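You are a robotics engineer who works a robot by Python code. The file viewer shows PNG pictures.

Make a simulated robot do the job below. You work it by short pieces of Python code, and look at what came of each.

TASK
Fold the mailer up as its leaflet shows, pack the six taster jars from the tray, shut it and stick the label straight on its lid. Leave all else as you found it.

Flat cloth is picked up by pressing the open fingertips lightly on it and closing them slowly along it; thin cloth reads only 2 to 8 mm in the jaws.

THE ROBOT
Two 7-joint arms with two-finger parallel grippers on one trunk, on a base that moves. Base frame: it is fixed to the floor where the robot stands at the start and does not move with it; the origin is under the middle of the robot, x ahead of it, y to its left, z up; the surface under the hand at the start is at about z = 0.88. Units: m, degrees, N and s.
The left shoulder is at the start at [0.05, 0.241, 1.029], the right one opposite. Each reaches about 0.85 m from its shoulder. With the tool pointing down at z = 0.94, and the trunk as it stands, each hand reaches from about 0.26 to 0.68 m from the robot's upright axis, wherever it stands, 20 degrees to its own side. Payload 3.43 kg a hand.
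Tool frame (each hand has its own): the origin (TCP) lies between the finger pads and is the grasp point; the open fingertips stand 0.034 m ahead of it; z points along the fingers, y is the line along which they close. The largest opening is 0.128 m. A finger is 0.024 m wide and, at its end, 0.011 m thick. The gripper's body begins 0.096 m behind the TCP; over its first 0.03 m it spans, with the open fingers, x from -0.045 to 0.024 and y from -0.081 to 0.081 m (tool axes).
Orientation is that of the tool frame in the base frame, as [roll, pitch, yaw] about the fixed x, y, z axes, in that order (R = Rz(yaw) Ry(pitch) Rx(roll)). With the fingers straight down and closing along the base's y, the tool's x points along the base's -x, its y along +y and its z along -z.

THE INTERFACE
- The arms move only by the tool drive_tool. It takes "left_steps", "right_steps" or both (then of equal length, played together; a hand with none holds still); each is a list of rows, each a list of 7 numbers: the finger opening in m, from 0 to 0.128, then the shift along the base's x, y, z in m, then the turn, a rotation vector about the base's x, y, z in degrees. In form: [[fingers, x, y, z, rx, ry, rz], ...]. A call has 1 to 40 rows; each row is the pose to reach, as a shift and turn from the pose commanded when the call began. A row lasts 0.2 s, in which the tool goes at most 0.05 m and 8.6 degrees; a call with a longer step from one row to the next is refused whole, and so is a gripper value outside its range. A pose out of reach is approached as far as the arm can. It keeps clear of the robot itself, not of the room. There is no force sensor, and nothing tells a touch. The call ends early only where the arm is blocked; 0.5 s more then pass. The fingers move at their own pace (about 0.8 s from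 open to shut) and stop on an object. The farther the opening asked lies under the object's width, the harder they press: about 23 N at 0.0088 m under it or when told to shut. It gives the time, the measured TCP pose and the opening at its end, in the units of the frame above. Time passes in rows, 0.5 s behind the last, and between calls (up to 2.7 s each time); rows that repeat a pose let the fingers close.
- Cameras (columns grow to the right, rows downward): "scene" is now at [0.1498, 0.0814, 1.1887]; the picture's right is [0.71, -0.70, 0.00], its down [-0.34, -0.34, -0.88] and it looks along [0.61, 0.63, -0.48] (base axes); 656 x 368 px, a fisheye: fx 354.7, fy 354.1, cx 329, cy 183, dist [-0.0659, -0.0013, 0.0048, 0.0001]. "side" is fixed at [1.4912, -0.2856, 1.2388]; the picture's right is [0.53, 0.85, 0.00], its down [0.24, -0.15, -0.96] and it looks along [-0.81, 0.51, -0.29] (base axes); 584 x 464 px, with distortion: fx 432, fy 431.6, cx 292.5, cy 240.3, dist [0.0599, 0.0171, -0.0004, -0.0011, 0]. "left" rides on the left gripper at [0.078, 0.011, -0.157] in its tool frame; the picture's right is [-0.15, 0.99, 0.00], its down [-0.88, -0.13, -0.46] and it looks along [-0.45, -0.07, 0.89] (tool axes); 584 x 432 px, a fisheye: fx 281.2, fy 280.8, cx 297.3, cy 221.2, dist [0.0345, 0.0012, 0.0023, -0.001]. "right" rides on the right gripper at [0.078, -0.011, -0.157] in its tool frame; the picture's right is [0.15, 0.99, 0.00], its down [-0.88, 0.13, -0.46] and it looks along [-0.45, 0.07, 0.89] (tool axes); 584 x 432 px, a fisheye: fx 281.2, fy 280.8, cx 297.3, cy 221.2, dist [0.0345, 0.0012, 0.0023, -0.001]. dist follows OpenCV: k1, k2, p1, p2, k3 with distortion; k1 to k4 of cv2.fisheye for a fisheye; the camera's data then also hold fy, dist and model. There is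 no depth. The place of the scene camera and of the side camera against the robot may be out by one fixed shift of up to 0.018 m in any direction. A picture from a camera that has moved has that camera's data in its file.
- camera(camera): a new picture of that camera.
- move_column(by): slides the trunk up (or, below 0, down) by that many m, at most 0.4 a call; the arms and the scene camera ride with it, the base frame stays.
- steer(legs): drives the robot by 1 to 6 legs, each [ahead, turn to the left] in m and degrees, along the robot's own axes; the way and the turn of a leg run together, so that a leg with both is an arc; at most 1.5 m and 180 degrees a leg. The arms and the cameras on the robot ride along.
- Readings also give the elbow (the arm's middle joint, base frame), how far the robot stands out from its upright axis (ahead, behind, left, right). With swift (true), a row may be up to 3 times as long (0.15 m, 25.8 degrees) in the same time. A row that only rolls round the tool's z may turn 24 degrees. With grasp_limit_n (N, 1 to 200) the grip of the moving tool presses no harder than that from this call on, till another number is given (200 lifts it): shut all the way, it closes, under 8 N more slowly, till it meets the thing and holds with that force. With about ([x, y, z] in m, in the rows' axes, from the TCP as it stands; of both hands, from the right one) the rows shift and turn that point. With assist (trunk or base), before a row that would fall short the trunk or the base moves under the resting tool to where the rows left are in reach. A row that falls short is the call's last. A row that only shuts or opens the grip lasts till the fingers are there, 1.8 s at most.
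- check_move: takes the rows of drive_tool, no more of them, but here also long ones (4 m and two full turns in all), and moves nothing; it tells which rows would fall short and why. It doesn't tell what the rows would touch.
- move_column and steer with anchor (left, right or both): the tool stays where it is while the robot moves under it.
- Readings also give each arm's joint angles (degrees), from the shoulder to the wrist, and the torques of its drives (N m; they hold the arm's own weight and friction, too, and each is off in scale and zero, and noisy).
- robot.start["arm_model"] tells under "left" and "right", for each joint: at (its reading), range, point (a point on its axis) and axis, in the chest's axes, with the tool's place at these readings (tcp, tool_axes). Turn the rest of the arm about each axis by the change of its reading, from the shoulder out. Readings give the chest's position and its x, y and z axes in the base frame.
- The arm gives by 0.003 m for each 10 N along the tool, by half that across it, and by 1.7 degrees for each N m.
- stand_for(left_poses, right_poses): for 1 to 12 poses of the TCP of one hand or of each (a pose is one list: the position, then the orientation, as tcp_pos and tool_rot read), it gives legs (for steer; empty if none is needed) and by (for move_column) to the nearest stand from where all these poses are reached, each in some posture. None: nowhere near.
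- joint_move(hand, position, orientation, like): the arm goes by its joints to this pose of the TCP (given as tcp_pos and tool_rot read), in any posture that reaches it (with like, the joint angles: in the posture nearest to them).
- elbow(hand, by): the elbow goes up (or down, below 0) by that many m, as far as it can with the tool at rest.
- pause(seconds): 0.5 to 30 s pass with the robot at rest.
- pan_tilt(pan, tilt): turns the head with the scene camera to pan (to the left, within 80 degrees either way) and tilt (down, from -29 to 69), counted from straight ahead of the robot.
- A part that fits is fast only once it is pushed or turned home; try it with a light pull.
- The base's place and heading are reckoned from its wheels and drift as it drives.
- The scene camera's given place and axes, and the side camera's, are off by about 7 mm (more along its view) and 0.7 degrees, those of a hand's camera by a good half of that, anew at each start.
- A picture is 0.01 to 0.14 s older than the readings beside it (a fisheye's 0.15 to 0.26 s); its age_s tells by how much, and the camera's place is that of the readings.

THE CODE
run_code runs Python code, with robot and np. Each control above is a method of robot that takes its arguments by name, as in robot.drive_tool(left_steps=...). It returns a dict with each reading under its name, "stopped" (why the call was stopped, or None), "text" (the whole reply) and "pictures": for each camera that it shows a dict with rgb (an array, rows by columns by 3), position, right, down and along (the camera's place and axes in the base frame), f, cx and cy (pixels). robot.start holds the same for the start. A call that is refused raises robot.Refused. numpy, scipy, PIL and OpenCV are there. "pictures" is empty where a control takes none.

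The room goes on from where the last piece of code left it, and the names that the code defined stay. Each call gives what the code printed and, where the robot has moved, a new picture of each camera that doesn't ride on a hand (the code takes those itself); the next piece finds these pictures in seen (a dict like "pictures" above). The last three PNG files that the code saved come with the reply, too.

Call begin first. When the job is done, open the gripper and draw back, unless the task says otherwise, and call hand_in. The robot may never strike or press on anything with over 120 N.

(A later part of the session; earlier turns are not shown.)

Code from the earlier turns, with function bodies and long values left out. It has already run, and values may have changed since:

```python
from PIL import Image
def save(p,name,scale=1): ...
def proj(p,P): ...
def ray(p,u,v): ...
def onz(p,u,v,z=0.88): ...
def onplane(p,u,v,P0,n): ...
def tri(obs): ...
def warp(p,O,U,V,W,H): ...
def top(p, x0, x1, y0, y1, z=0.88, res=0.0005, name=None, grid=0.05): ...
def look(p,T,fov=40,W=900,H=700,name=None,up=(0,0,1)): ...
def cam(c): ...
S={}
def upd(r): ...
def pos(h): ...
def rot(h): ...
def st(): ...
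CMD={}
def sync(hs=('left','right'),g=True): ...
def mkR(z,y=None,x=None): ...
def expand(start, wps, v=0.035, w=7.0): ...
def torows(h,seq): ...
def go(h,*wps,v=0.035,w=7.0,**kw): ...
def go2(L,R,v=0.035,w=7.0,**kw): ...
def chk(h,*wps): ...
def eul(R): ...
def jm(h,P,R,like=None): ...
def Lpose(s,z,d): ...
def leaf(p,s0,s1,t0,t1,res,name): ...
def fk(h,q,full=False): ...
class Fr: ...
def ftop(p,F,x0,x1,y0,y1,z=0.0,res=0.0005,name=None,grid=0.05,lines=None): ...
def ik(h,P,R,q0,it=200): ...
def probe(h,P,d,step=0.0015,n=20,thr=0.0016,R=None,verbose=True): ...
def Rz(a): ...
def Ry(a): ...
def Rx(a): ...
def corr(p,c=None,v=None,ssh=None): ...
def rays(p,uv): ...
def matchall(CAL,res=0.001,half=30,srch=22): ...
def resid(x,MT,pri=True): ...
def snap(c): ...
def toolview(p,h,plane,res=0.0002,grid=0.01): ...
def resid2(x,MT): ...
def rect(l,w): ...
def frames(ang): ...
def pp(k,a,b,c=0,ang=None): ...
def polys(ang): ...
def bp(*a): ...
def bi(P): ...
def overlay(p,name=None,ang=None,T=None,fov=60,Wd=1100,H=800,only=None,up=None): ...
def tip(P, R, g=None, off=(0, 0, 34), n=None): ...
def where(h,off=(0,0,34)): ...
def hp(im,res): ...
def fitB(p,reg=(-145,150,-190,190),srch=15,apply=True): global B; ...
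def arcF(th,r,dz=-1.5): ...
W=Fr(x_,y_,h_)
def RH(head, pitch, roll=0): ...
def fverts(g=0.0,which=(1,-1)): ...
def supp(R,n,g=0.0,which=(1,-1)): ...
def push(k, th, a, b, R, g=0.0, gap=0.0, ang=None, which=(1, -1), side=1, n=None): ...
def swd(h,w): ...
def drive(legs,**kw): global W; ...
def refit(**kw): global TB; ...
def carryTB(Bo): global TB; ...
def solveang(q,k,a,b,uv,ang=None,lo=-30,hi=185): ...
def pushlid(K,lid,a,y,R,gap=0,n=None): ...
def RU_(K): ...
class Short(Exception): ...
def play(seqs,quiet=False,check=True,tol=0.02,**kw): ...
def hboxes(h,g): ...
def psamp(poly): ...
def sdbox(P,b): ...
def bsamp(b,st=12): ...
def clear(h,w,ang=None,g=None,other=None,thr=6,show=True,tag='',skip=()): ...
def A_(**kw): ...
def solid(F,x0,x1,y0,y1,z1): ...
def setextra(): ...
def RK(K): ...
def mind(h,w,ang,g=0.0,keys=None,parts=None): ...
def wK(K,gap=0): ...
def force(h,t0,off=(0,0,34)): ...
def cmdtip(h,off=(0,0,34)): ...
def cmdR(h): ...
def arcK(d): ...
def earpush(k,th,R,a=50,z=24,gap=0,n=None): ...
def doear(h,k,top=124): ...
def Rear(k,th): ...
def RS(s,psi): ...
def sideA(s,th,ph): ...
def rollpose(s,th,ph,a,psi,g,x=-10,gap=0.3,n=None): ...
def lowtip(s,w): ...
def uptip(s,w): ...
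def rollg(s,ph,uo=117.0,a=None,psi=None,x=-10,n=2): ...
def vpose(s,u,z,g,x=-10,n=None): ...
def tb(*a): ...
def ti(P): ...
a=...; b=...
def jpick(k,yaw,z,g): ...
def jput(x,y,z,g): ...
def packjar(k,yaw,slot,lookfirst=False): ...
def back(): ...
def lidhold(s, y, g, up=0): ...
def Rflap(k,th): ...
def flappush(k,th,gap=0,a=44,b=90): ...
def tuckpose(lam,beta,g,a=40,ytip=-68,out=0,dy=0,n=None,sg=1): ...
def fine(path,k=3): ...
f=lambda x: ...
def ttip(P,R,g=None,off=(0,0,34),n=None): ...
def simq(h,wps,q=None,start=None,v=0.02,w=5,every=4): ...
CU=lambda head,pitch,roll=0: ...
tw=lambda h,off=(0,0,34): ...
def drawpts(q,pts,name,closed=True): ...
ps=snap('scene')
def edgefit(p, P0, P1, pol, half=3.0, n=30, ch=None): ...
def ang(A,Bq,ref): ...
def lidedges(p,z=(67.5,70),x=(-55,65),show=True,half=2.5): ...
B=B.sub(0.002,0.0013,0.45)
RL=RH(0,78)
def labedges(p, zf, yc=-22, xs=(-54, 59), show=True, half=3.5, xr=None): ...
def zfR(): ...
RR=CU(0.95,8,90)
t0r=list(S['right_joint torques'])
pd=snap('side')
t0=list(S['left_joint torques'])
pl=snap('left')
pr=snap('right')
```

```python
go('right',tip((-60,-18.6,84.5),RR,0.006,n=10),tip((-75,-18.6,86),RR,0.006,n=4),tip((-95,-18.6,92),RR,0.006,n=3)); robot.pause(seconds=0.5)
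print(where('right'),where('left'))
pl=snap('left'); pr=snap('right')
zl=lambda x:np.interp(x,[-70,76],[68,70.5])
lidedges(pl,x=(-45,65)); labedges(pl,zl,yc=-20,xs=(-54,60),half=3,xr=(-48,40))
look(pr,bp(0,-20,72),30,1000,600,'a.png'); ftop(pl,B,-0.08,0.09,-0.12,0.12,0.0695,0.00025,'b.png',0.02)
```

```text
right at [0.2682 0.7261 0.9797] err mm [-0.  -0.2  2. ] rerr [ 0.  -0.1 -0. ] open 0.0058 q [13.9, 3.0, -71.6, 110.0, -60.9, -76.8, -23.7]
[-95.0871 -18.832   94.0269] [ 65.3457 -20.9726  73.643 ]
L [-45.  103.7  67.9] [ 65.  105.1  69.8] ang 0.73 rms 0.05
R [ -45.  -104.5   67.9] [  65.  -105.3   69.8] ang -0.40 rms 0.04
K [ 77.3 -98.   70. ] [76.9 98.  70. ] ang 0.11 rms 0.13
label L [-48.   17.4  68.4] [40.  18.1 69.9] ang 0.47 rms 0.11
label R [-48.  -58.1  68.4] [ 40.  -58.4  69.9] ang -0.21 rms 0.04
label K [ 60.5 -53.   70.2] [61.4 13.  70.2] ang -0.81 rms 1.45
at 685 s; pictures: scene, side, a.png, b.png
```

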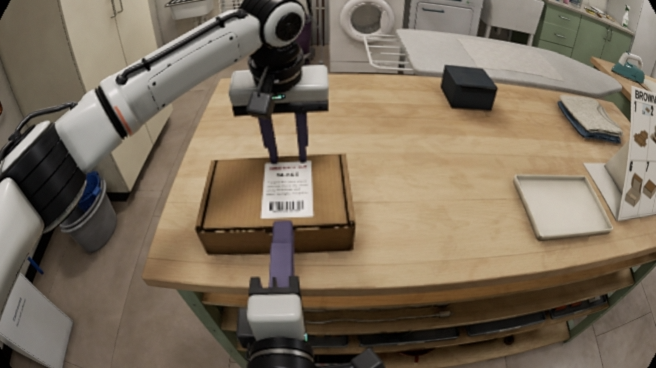

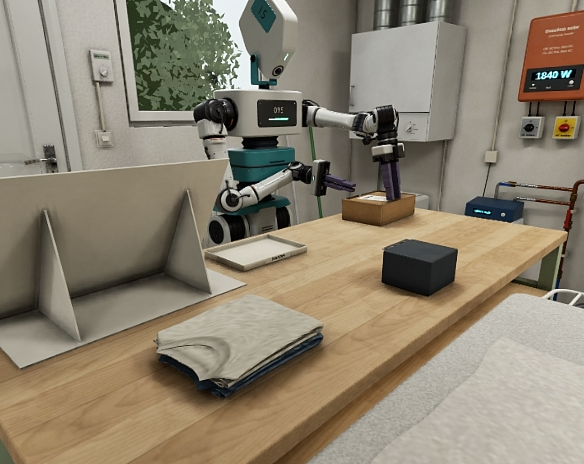

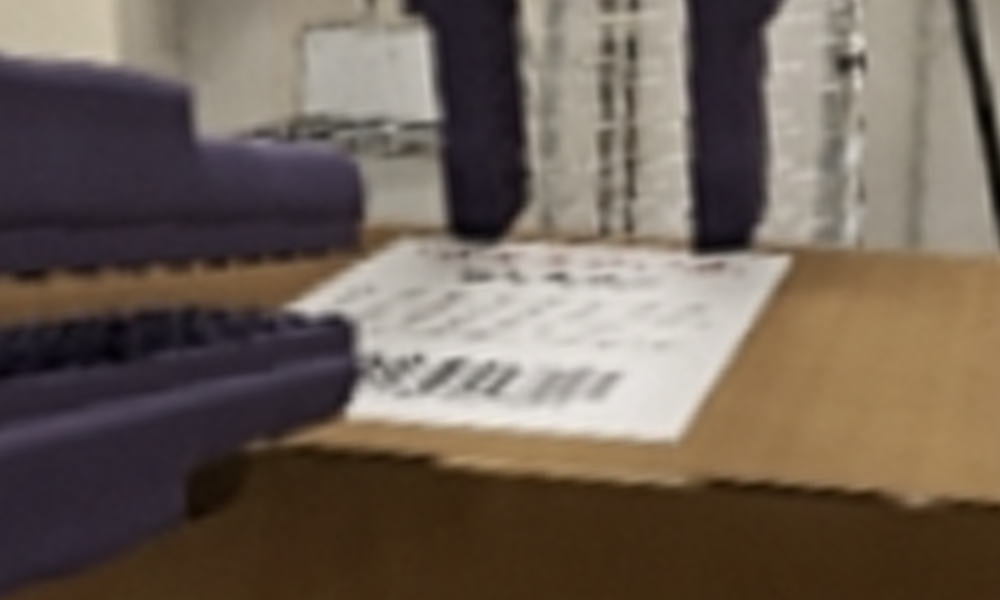

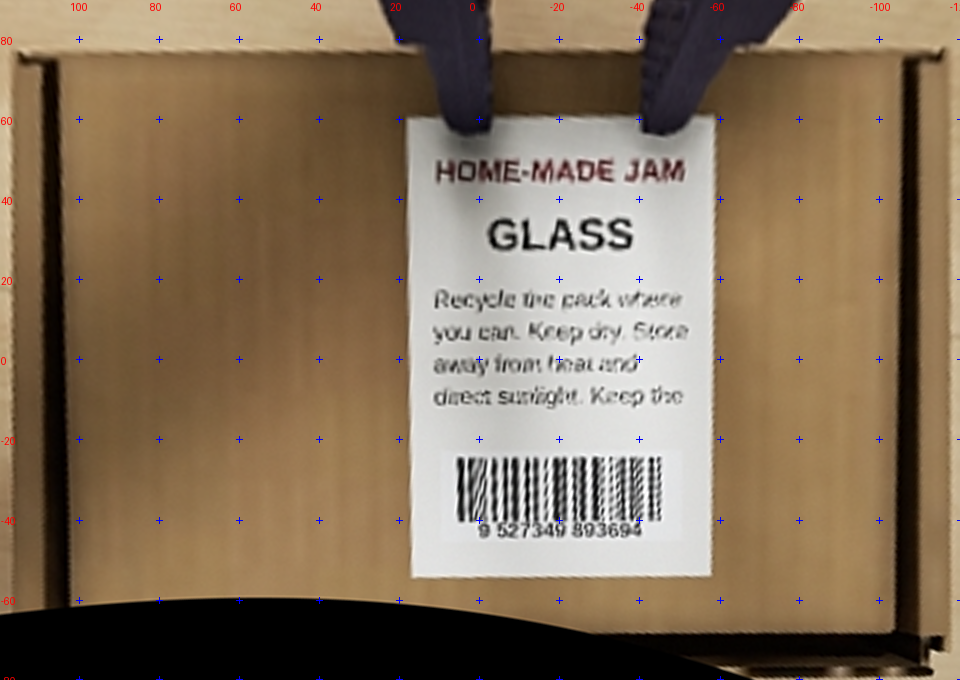

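```python
go('right',tip((-100,-60,115),RR,0.03),tip((-80,-230,150),CU(5,12,90),0.06))
zt=lambda xc:73.6-0.026*(57-xc)
def pressat(xc,g,y=-20.3,dz=5.0):
    P=np.array([xc+9,y,zt(xc)])
    go('left',tip(P+[0,0,9],RL,g,n=3),quiet=True); t0=list(S['left_joint torques'])
    go('left',tip(P+[0,0,1],RL,g,n=2),tip(P-[0,0,dz],RL,g,n=3),tip(P-[0,0,dz],RL,g,n=3),quiet=True)
    print(xc,g,np.round(where('left'),1),force('left',t0)[0])
    go('left',tip(P+[0,0,10],RL,g,n=3),quiet=True)
go('left',tip((65,-20.5,84),RL,0.036,n=3),quiet=True)
pressat(3,0.0)
pl=snap('left'); lidedges(pl,x=(-45,65)); labedges(pl,zl,yc=-20,xs=(-54,60),half=3,xr=(-48,40))
ftop(pl,B,-0.08,0.09,-0.12,0.12,0.0695,0.00025,'b.png',0.02)
```

```text
right at [0.3484 0.5273 1.0392] err mm [-0.5 -0.5  1.1] rerr [0.3 0.  0. ] open 0.0604 q [15.2, 47.0, -49.7, 142.6, -25.3, -67.9, -24.5]
3 0.0 [ 14.  -20.4  71.4] [-0.7  0.4  7.1]
L [-45.  105.8  67.9] [ 65.  106.8  69.8] ang 0.53 rms 0.09
R [ -45.  -106.3   67.9] [  65.  -106.6   69.8] ang -0.18 rms 0.05
K [ 75.2 -98.   70. ] [74.8 98.  70. ] ang 0.14 rms 1.46
label L [-48.   18.1  68.4] [40.  18.6 69.9] ang 0.36 rms 0.12
label R [-48.  -59.   68.4] [ 40.  -58.8  69.9] ang 0.12 rms 0.05
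label K [ 59.9 -53.   70.2] [59.  13.  70.2] ang 0.79 rms 0.73
at 692 s; pictures: scene, side, b.png
```

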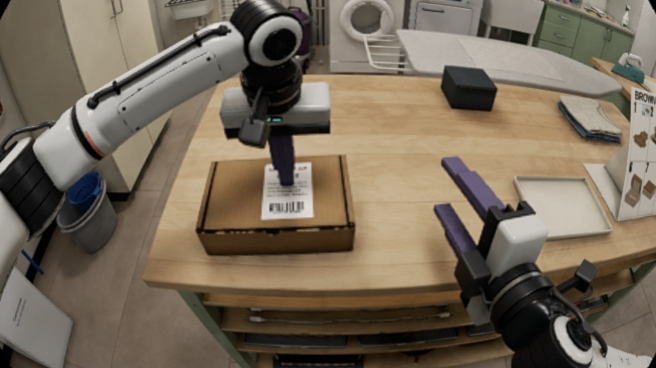

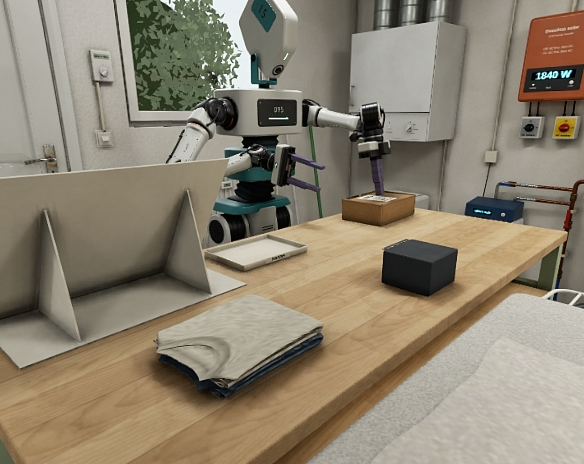

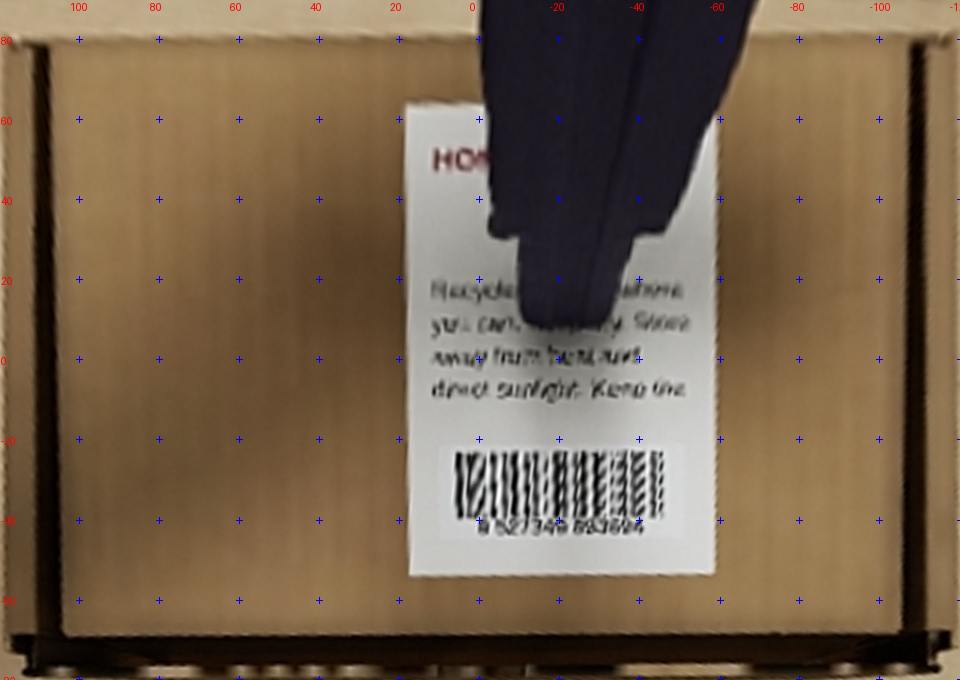

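```python
for xc,g in ((38,0.0),(3,0.0),(-36,0.0),(-46,0.044),(-22,0.044),(3,0.044),(28,0.044),(50,0.044)):
    if abs(CMD['left'][2]-g)>0.003: go('left',(None,None,g,3),quiet=True)
    pressat(xc,g,dz=7.0)
go('left',tip((62,-15,140),RL,0.11)); robot.pause(seconds=0.7)
pl=snap('left'); lidedges(pl,x=(-45,65),half=3); labedges(pl,zl,yc=-20,xs=(-54,61),half=3,xr=(-48,52))
ftop(pl,B,-0.09,0.09,-0.13,0.13,0.0695,0.00025,'b.png',0.02)
```

```text
38 0.0 [ 48.  -20.   71.8] [ 0.2  1.7 10.7]
3 0.0 [ 12.  -19.4  70.8] [-1.4  1.2 10.5]
-36 0.0 [-26.9 -18.8  69.7] [-1.2  1.4 10.2]
-46 0.044 [-35.4 -18.6  69. ] [-0.7  2.1 10.7]
-22 0.044 [-11.5 -18.9  70.9] [-1.6  1.8 10.7]
3 0.044 [ 13.7 -21.   71.2] [-1.  2. 11.]
28 0.044 [ 37.9 -20.5  72. ] [-1.1  1.5  9.9]
50 0.044 [ 59.8 -19.8  73.3] [-0.8  0.5 10.2]
left at [0.4415 0.7893 1.0545] err mm [-0.1  2.4  0.2] rerr [-0.3  0.   0.1] open 0.1103 q [86.9, 8.9, -70.2, 58.6, 67.8, -96.8, 48.8]
L [-45.  104.   67.9] [ 65.  104.7  69.8] ang 0.38 rms 0.09
R [ -45.  -104.3   67.9] [  65.  -104.9   69.8] ang -0.29 rms 0.05
K [ 76. -98.  70.] [75.7 98.  70. ] ang 0.08 rms 0.10
label L [-48.   17.7  68.4] [52.  18.1 70.1] ang 0.23 rms 0.12
label R [-48.  -57.9  68.4] [ 52.  -57.9  70.1] ang 0.02 rms 0.05
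label K [ 61.6 -53.   70.2] [61.7 13.  70.2] ang -0.04 rms 0.66
at 724 s; pictures: scene, side, b.png
```

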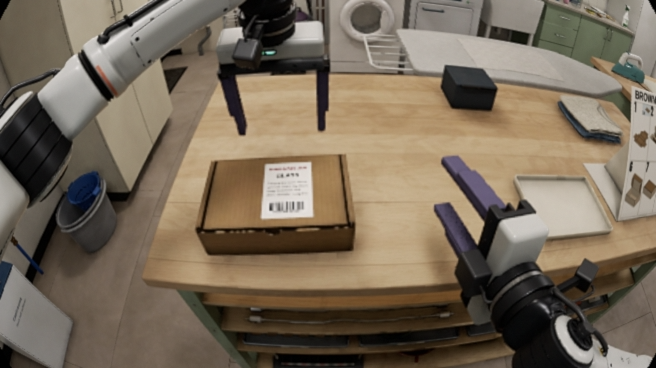

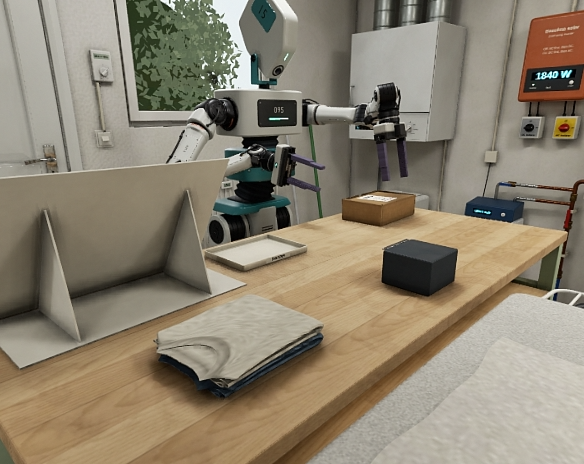

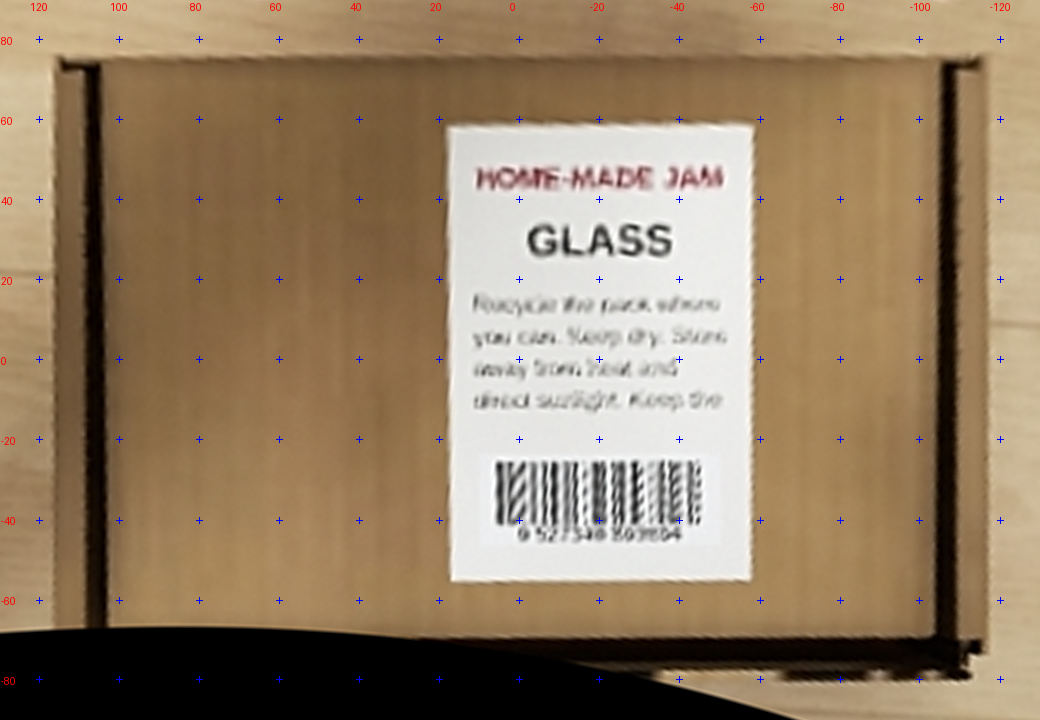

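```python
def margins(p):
    e=lidedges(p,x=(-45,65),half=3.5,show=False); l=labedges(p,zl,yc=-20,xs=(-54,59),half=3.5,xr=(-48,52),show=False)
    al=np.mean([ang(*l[k][:2],0) for k in 'LR']); ae=np.mean([ang(*e[k][:2],0) for k in 'LR'])
    mid=lambda t:(t[0]+t[1])/2
    print('turn %.2f deg, back margin %.1f, right margin %.1f, left margin %.1f | lid back x %.1f'%(al-ae,mid(e['K'])[0]-mid(l['K'])[0],mid(l['R'])[1]-mid(e['R'])[1],mid(e['L'])[1]-mid(l['L'])[1],mid(e['K'])[0]))
margins(pl)
go('left',tip((12,-20.3,100),RL,0.0),tip((12,-20.3,76),RL,0.0,n=4),quiet=True); t0=list(S['left_joint torques'])
go('left',tip((12,-20.3,69.3),RL,0.0,n=4),quiet=True); print(where('left'),force('left',t0)[0])
go('left',tip((17,-20.3,69.5),RL,0.0,n=6),quiet=True); print(where('left'),force('left',t0)[0])
go('left',tip((17,-20.3,90),RL,0.0,n=4),tip((62,-15,140),RL,0.11)); robot.pause(seconds=0.7)
pl=snap('left'); margins(pl)
ftop(pl,B,-0.09,0.09,-0.13,0.13,0.0695,0.00025,'b.png',0.02)
```

```text
turn 0.08 deg, back margin 17.4, right margin 46.7, left margin 86.5 | lid back x 75.8
[ 12.0079 -19.8269  71.4679] [-0.2 -0.4  3.6]
[ 15.9401 -20.4893  71.2554] [-2.4  0.1  3.4]
left at [0.4419 0.786  1.0563] err mm [ 0.3 -0.9  2. ] rerr [-0.3  0.1  0.2] open 0.1101 q [86.6, 8.9, -70.0, 58.8, 67.6, -96.9, 49.0]
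turn 0.05 deg, back margin 17.7, right margin 46.5, left margin 86.1 | lid back x 75.6
at 731 s; pictures: scene, side, b.png
```

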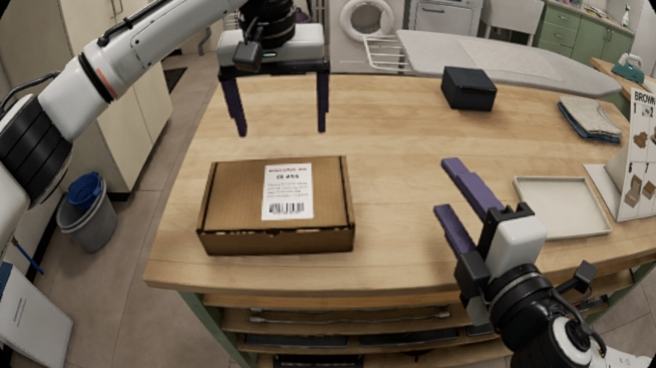

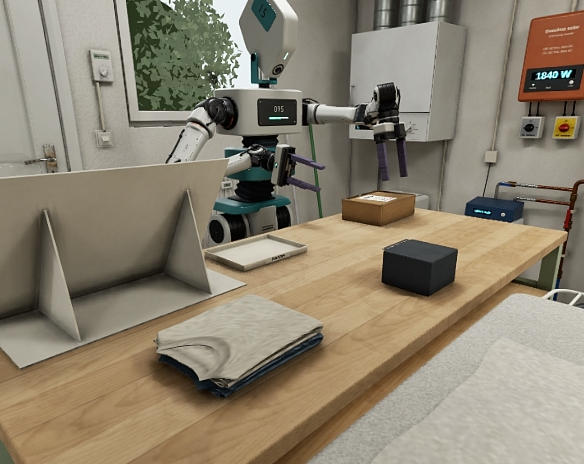

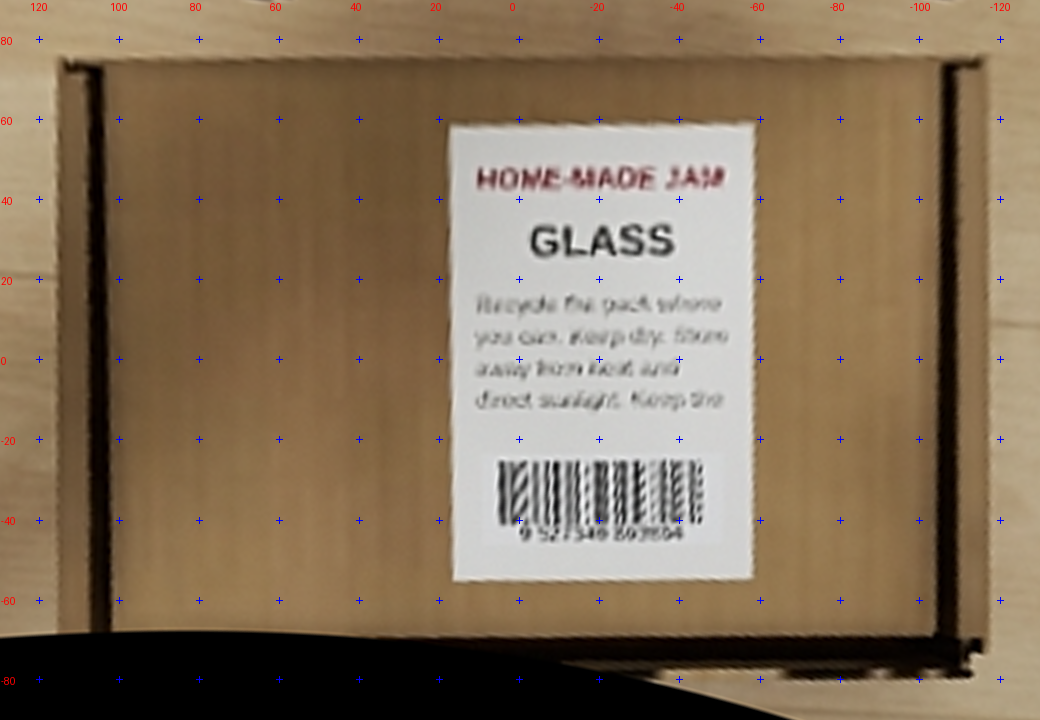

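```python
go('right',tip((-110,-170,140),CU(45,15,45),0.10)); robot.pause(seconds=0.7)
pr=snap('right'); look(pr,bp(-10,0,40),55,1000,700,'a.png')
go2([(W.p(0.42,0.28,0.28),W.R(RH(-10,60)),0.11)],[(W.p(0.42,-0.27,0.24),W.R(CU(15,25,80)),0.11)])
robot.pause(seconds=10); st()
pd=snap('side'); ps=snap('scene')
a=robot.start['pictures']['side']['rgb']; b=pd['rgb']
Image.fromarray(np.vstack([a[130:440],b[130:440]])).resize((1168,1240),Image.LANCZOS).save('b.png')
look(ps,bp(0,0,40),36,1000,700,'c.png')
```

```text
right at [0.3191 0.5596 1.03  ] err mm [1.6 0.2 0.2] rerr [ 0.  -0.3 -0.4] open 0.0996 q [43.2, 73.6, -71.5, 133.7, -6.9, -13.3, -63.2]
Traceback (most recent call last):
  File "code126", line 3, in <module>
    go2([(W.p(0.42,0.28,0.28),W.R(RH(-10,60)),0.11)],[(W.p(0.42,-0.27,0.24),W.R(CU(15,25,80)),0.11)])
    ~~~^^^^^^^^^^^^^^^^^^^^^^^^^^^^^^^^^^^^^^^^^^^^^^^^^^^^^^^^^^^^^^^^^^^^^^^^^^^^^^^^^^^^^^^^^^^^^^
  File "code3", line 50, in go2
    def go2(L,R,v=0.035,w=7.0,**kw): return play({'left':expand(CMD['left'],L,v,w),'right':expand(CMD['right'],R,v,w)},**kw)
                                            ~~~~^^^^^^^^^^^^^^^^^^^^^^^^^^^^^^^^^^^^^^^^^^^^^^^^^^^^^^^^^^^^^^^^^^^^^^^^^^^^
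  File "code42", line 9, in play
    if 'every row is in reach' not in r['text']: raise Short('check: '+r['text'])
                                                 ^^^^^^^^^^^^^^^^^^^^^^^^^^^^^^^^
Short: check: right hand would fall short: row 4, 5, 6, 7, 8, 9 (row 4: joint 4 at its end (1 is at the shoulder); short by 0.01 m and 3.0 degrees; the last pose is in reach with the trunk moved by -0.15 m; with assist the robot looks for a place from which the rows are in reach)
at 734 s; pictures: scene, side, a.png
```

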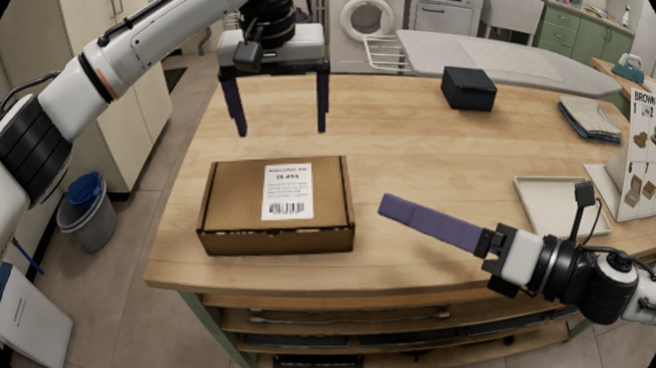

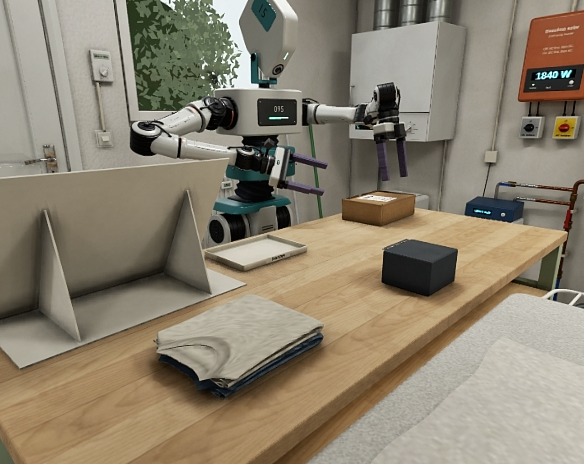

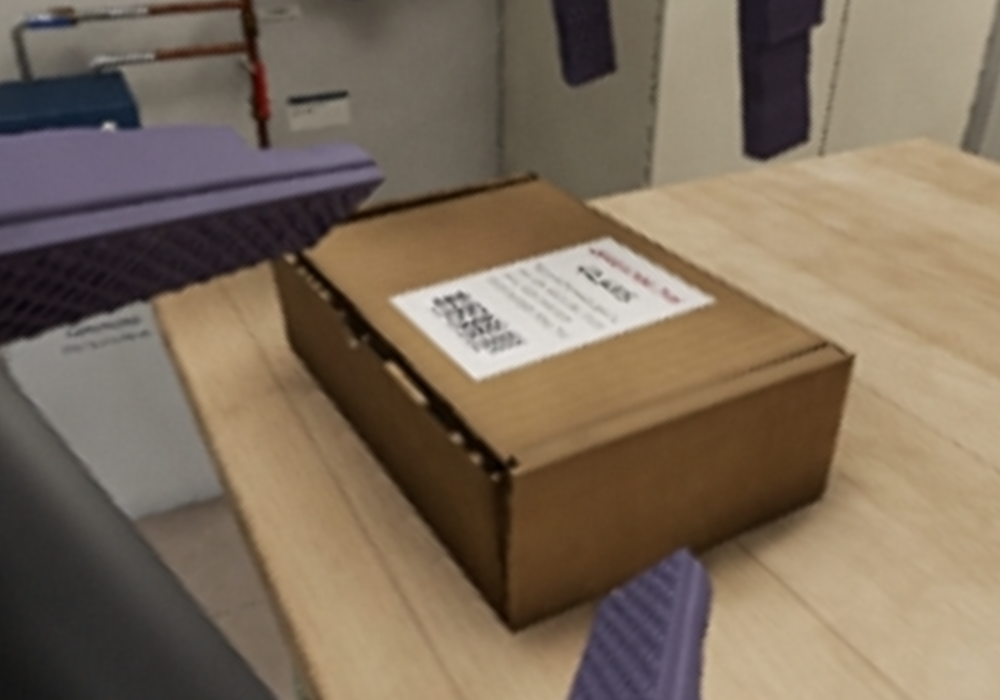

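```python
wr=(W.p(0.50,-0.27,0.22),W.R(CU(35,15,45)),0.11)
q=simq('right',[wr],every=20)
go2([(W.p(0.42,0.28,0.28),W.R(RH(-10,60)),0.11)],[wr])
robot.pause(seconds=10); st()
pd=snap('side'); ps=snap('scene')
a=robot.start['pictures']['side']['rgb']; b=pd['rgb']
Image.fromarray(np.vstack([a[130:440],b[130:440]])).resize((1168,1240),Image.LANCZOS).save('b.png')
look(ps,bp(0,0,40),36,1000,700,'c.png')
```

```text
0 [ 44.  76. -71. 134.  -5. -12. -63.] e 0.000 elb [-310. -844.  283.]
9 [ 29.  95. -44. 127.  32.   0. -83.] e 0.000 elb [-372. -858.  361.]
left at [0.1952 0.9339 1.1612] err mm [ 0.1 -0.1  0.2] rerr [0.3 0.  0.1] open 0.1101 q [82.4, 70.2, -49.3, 130.4, 87.2, -97.3, 46.7]
right at [0.4123 0.421  1.1009] err mm [ 1.2 -1.  -0.1] rerr [ 0.   0.2 -0. ] open 0.1097 q [25.6, 94.5, -41.5, 126.1, 9.7, 0.4, -60.7]
left [0.1952, 0.9339, 1.1612] [179.7, 30.0, -175.5] open 0.1101 q [82.4, 70.2, -49.3, 130.4, 87.2, -97.3, 46.7] elb [-0.1087, 1.1132, 1.2226]
right [0.4123, 0.421, 1.1009] [-110.8, -42.9, -25.9] open 0.1097 q [25.6, 94.5, -41.5, 126.1, 9.7, 0.4, -60.7] elb [0.0609, 0.0427, 1.2427]
t 736.8 base [-0.1365, 0.5609, 14.9] chest [-0.1371, 0.559, 1.2258] stopped None
at 747 s; pictures: scene, side, b.png, c.png
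```

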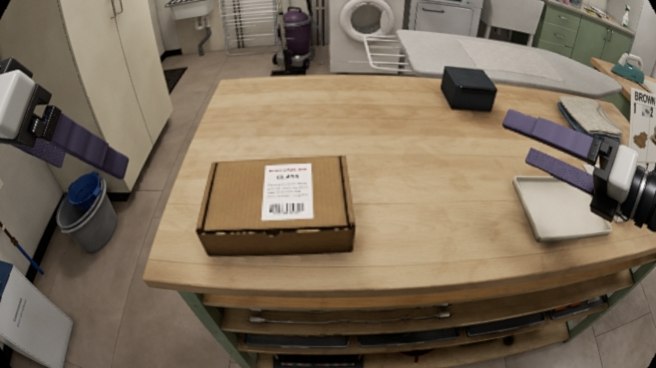

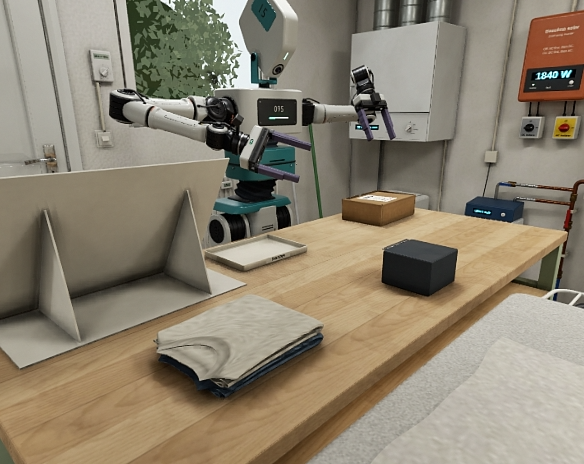

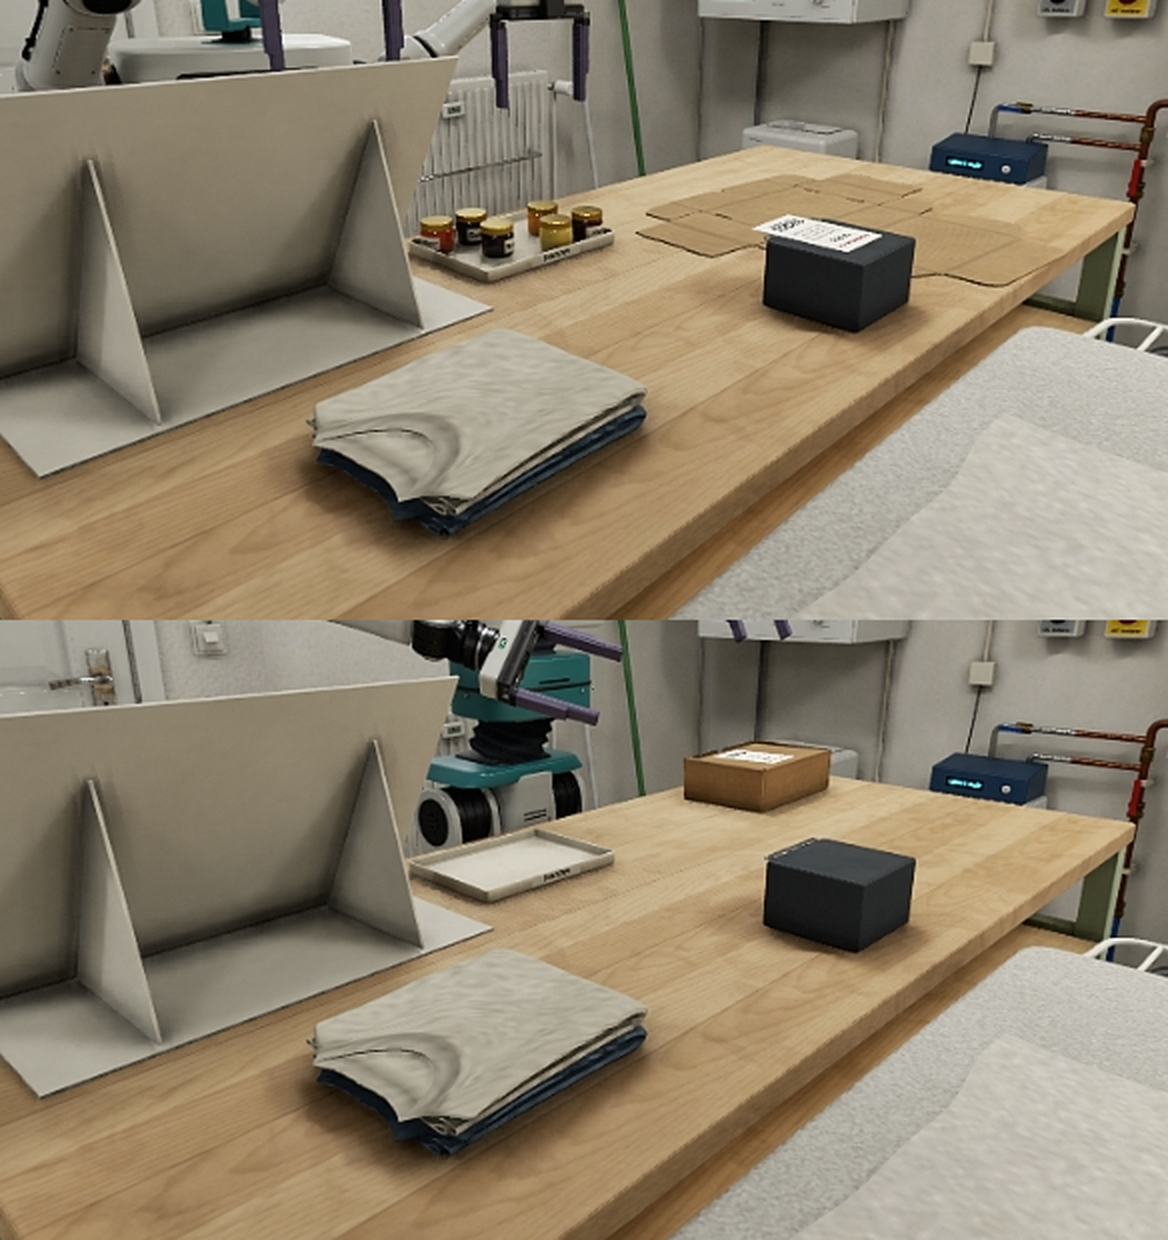

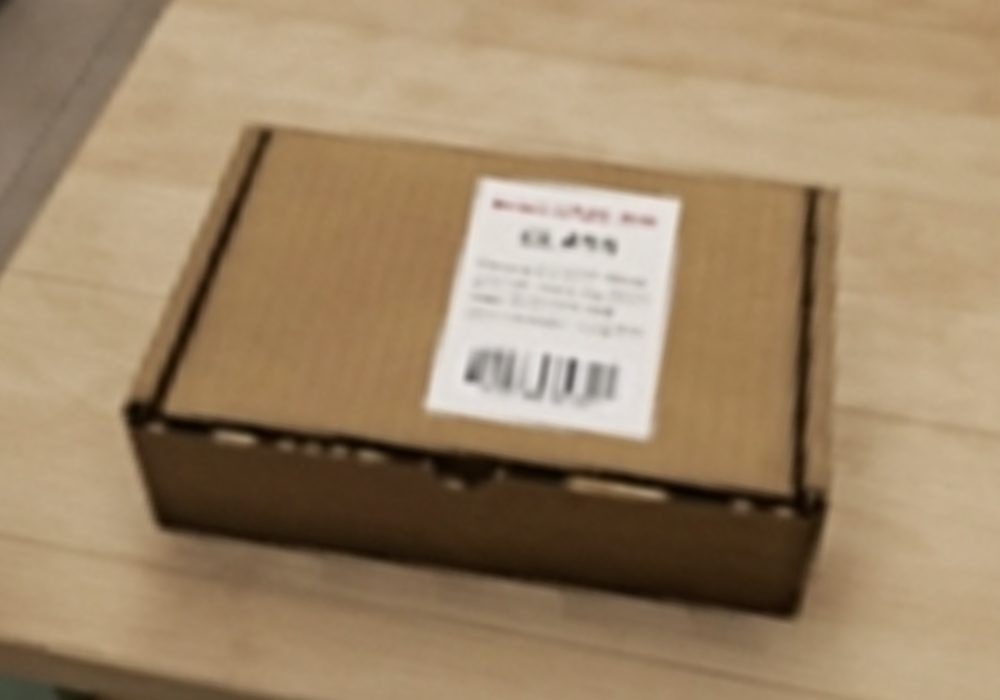

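Request:
hand_in()

```text
Handed in.
```

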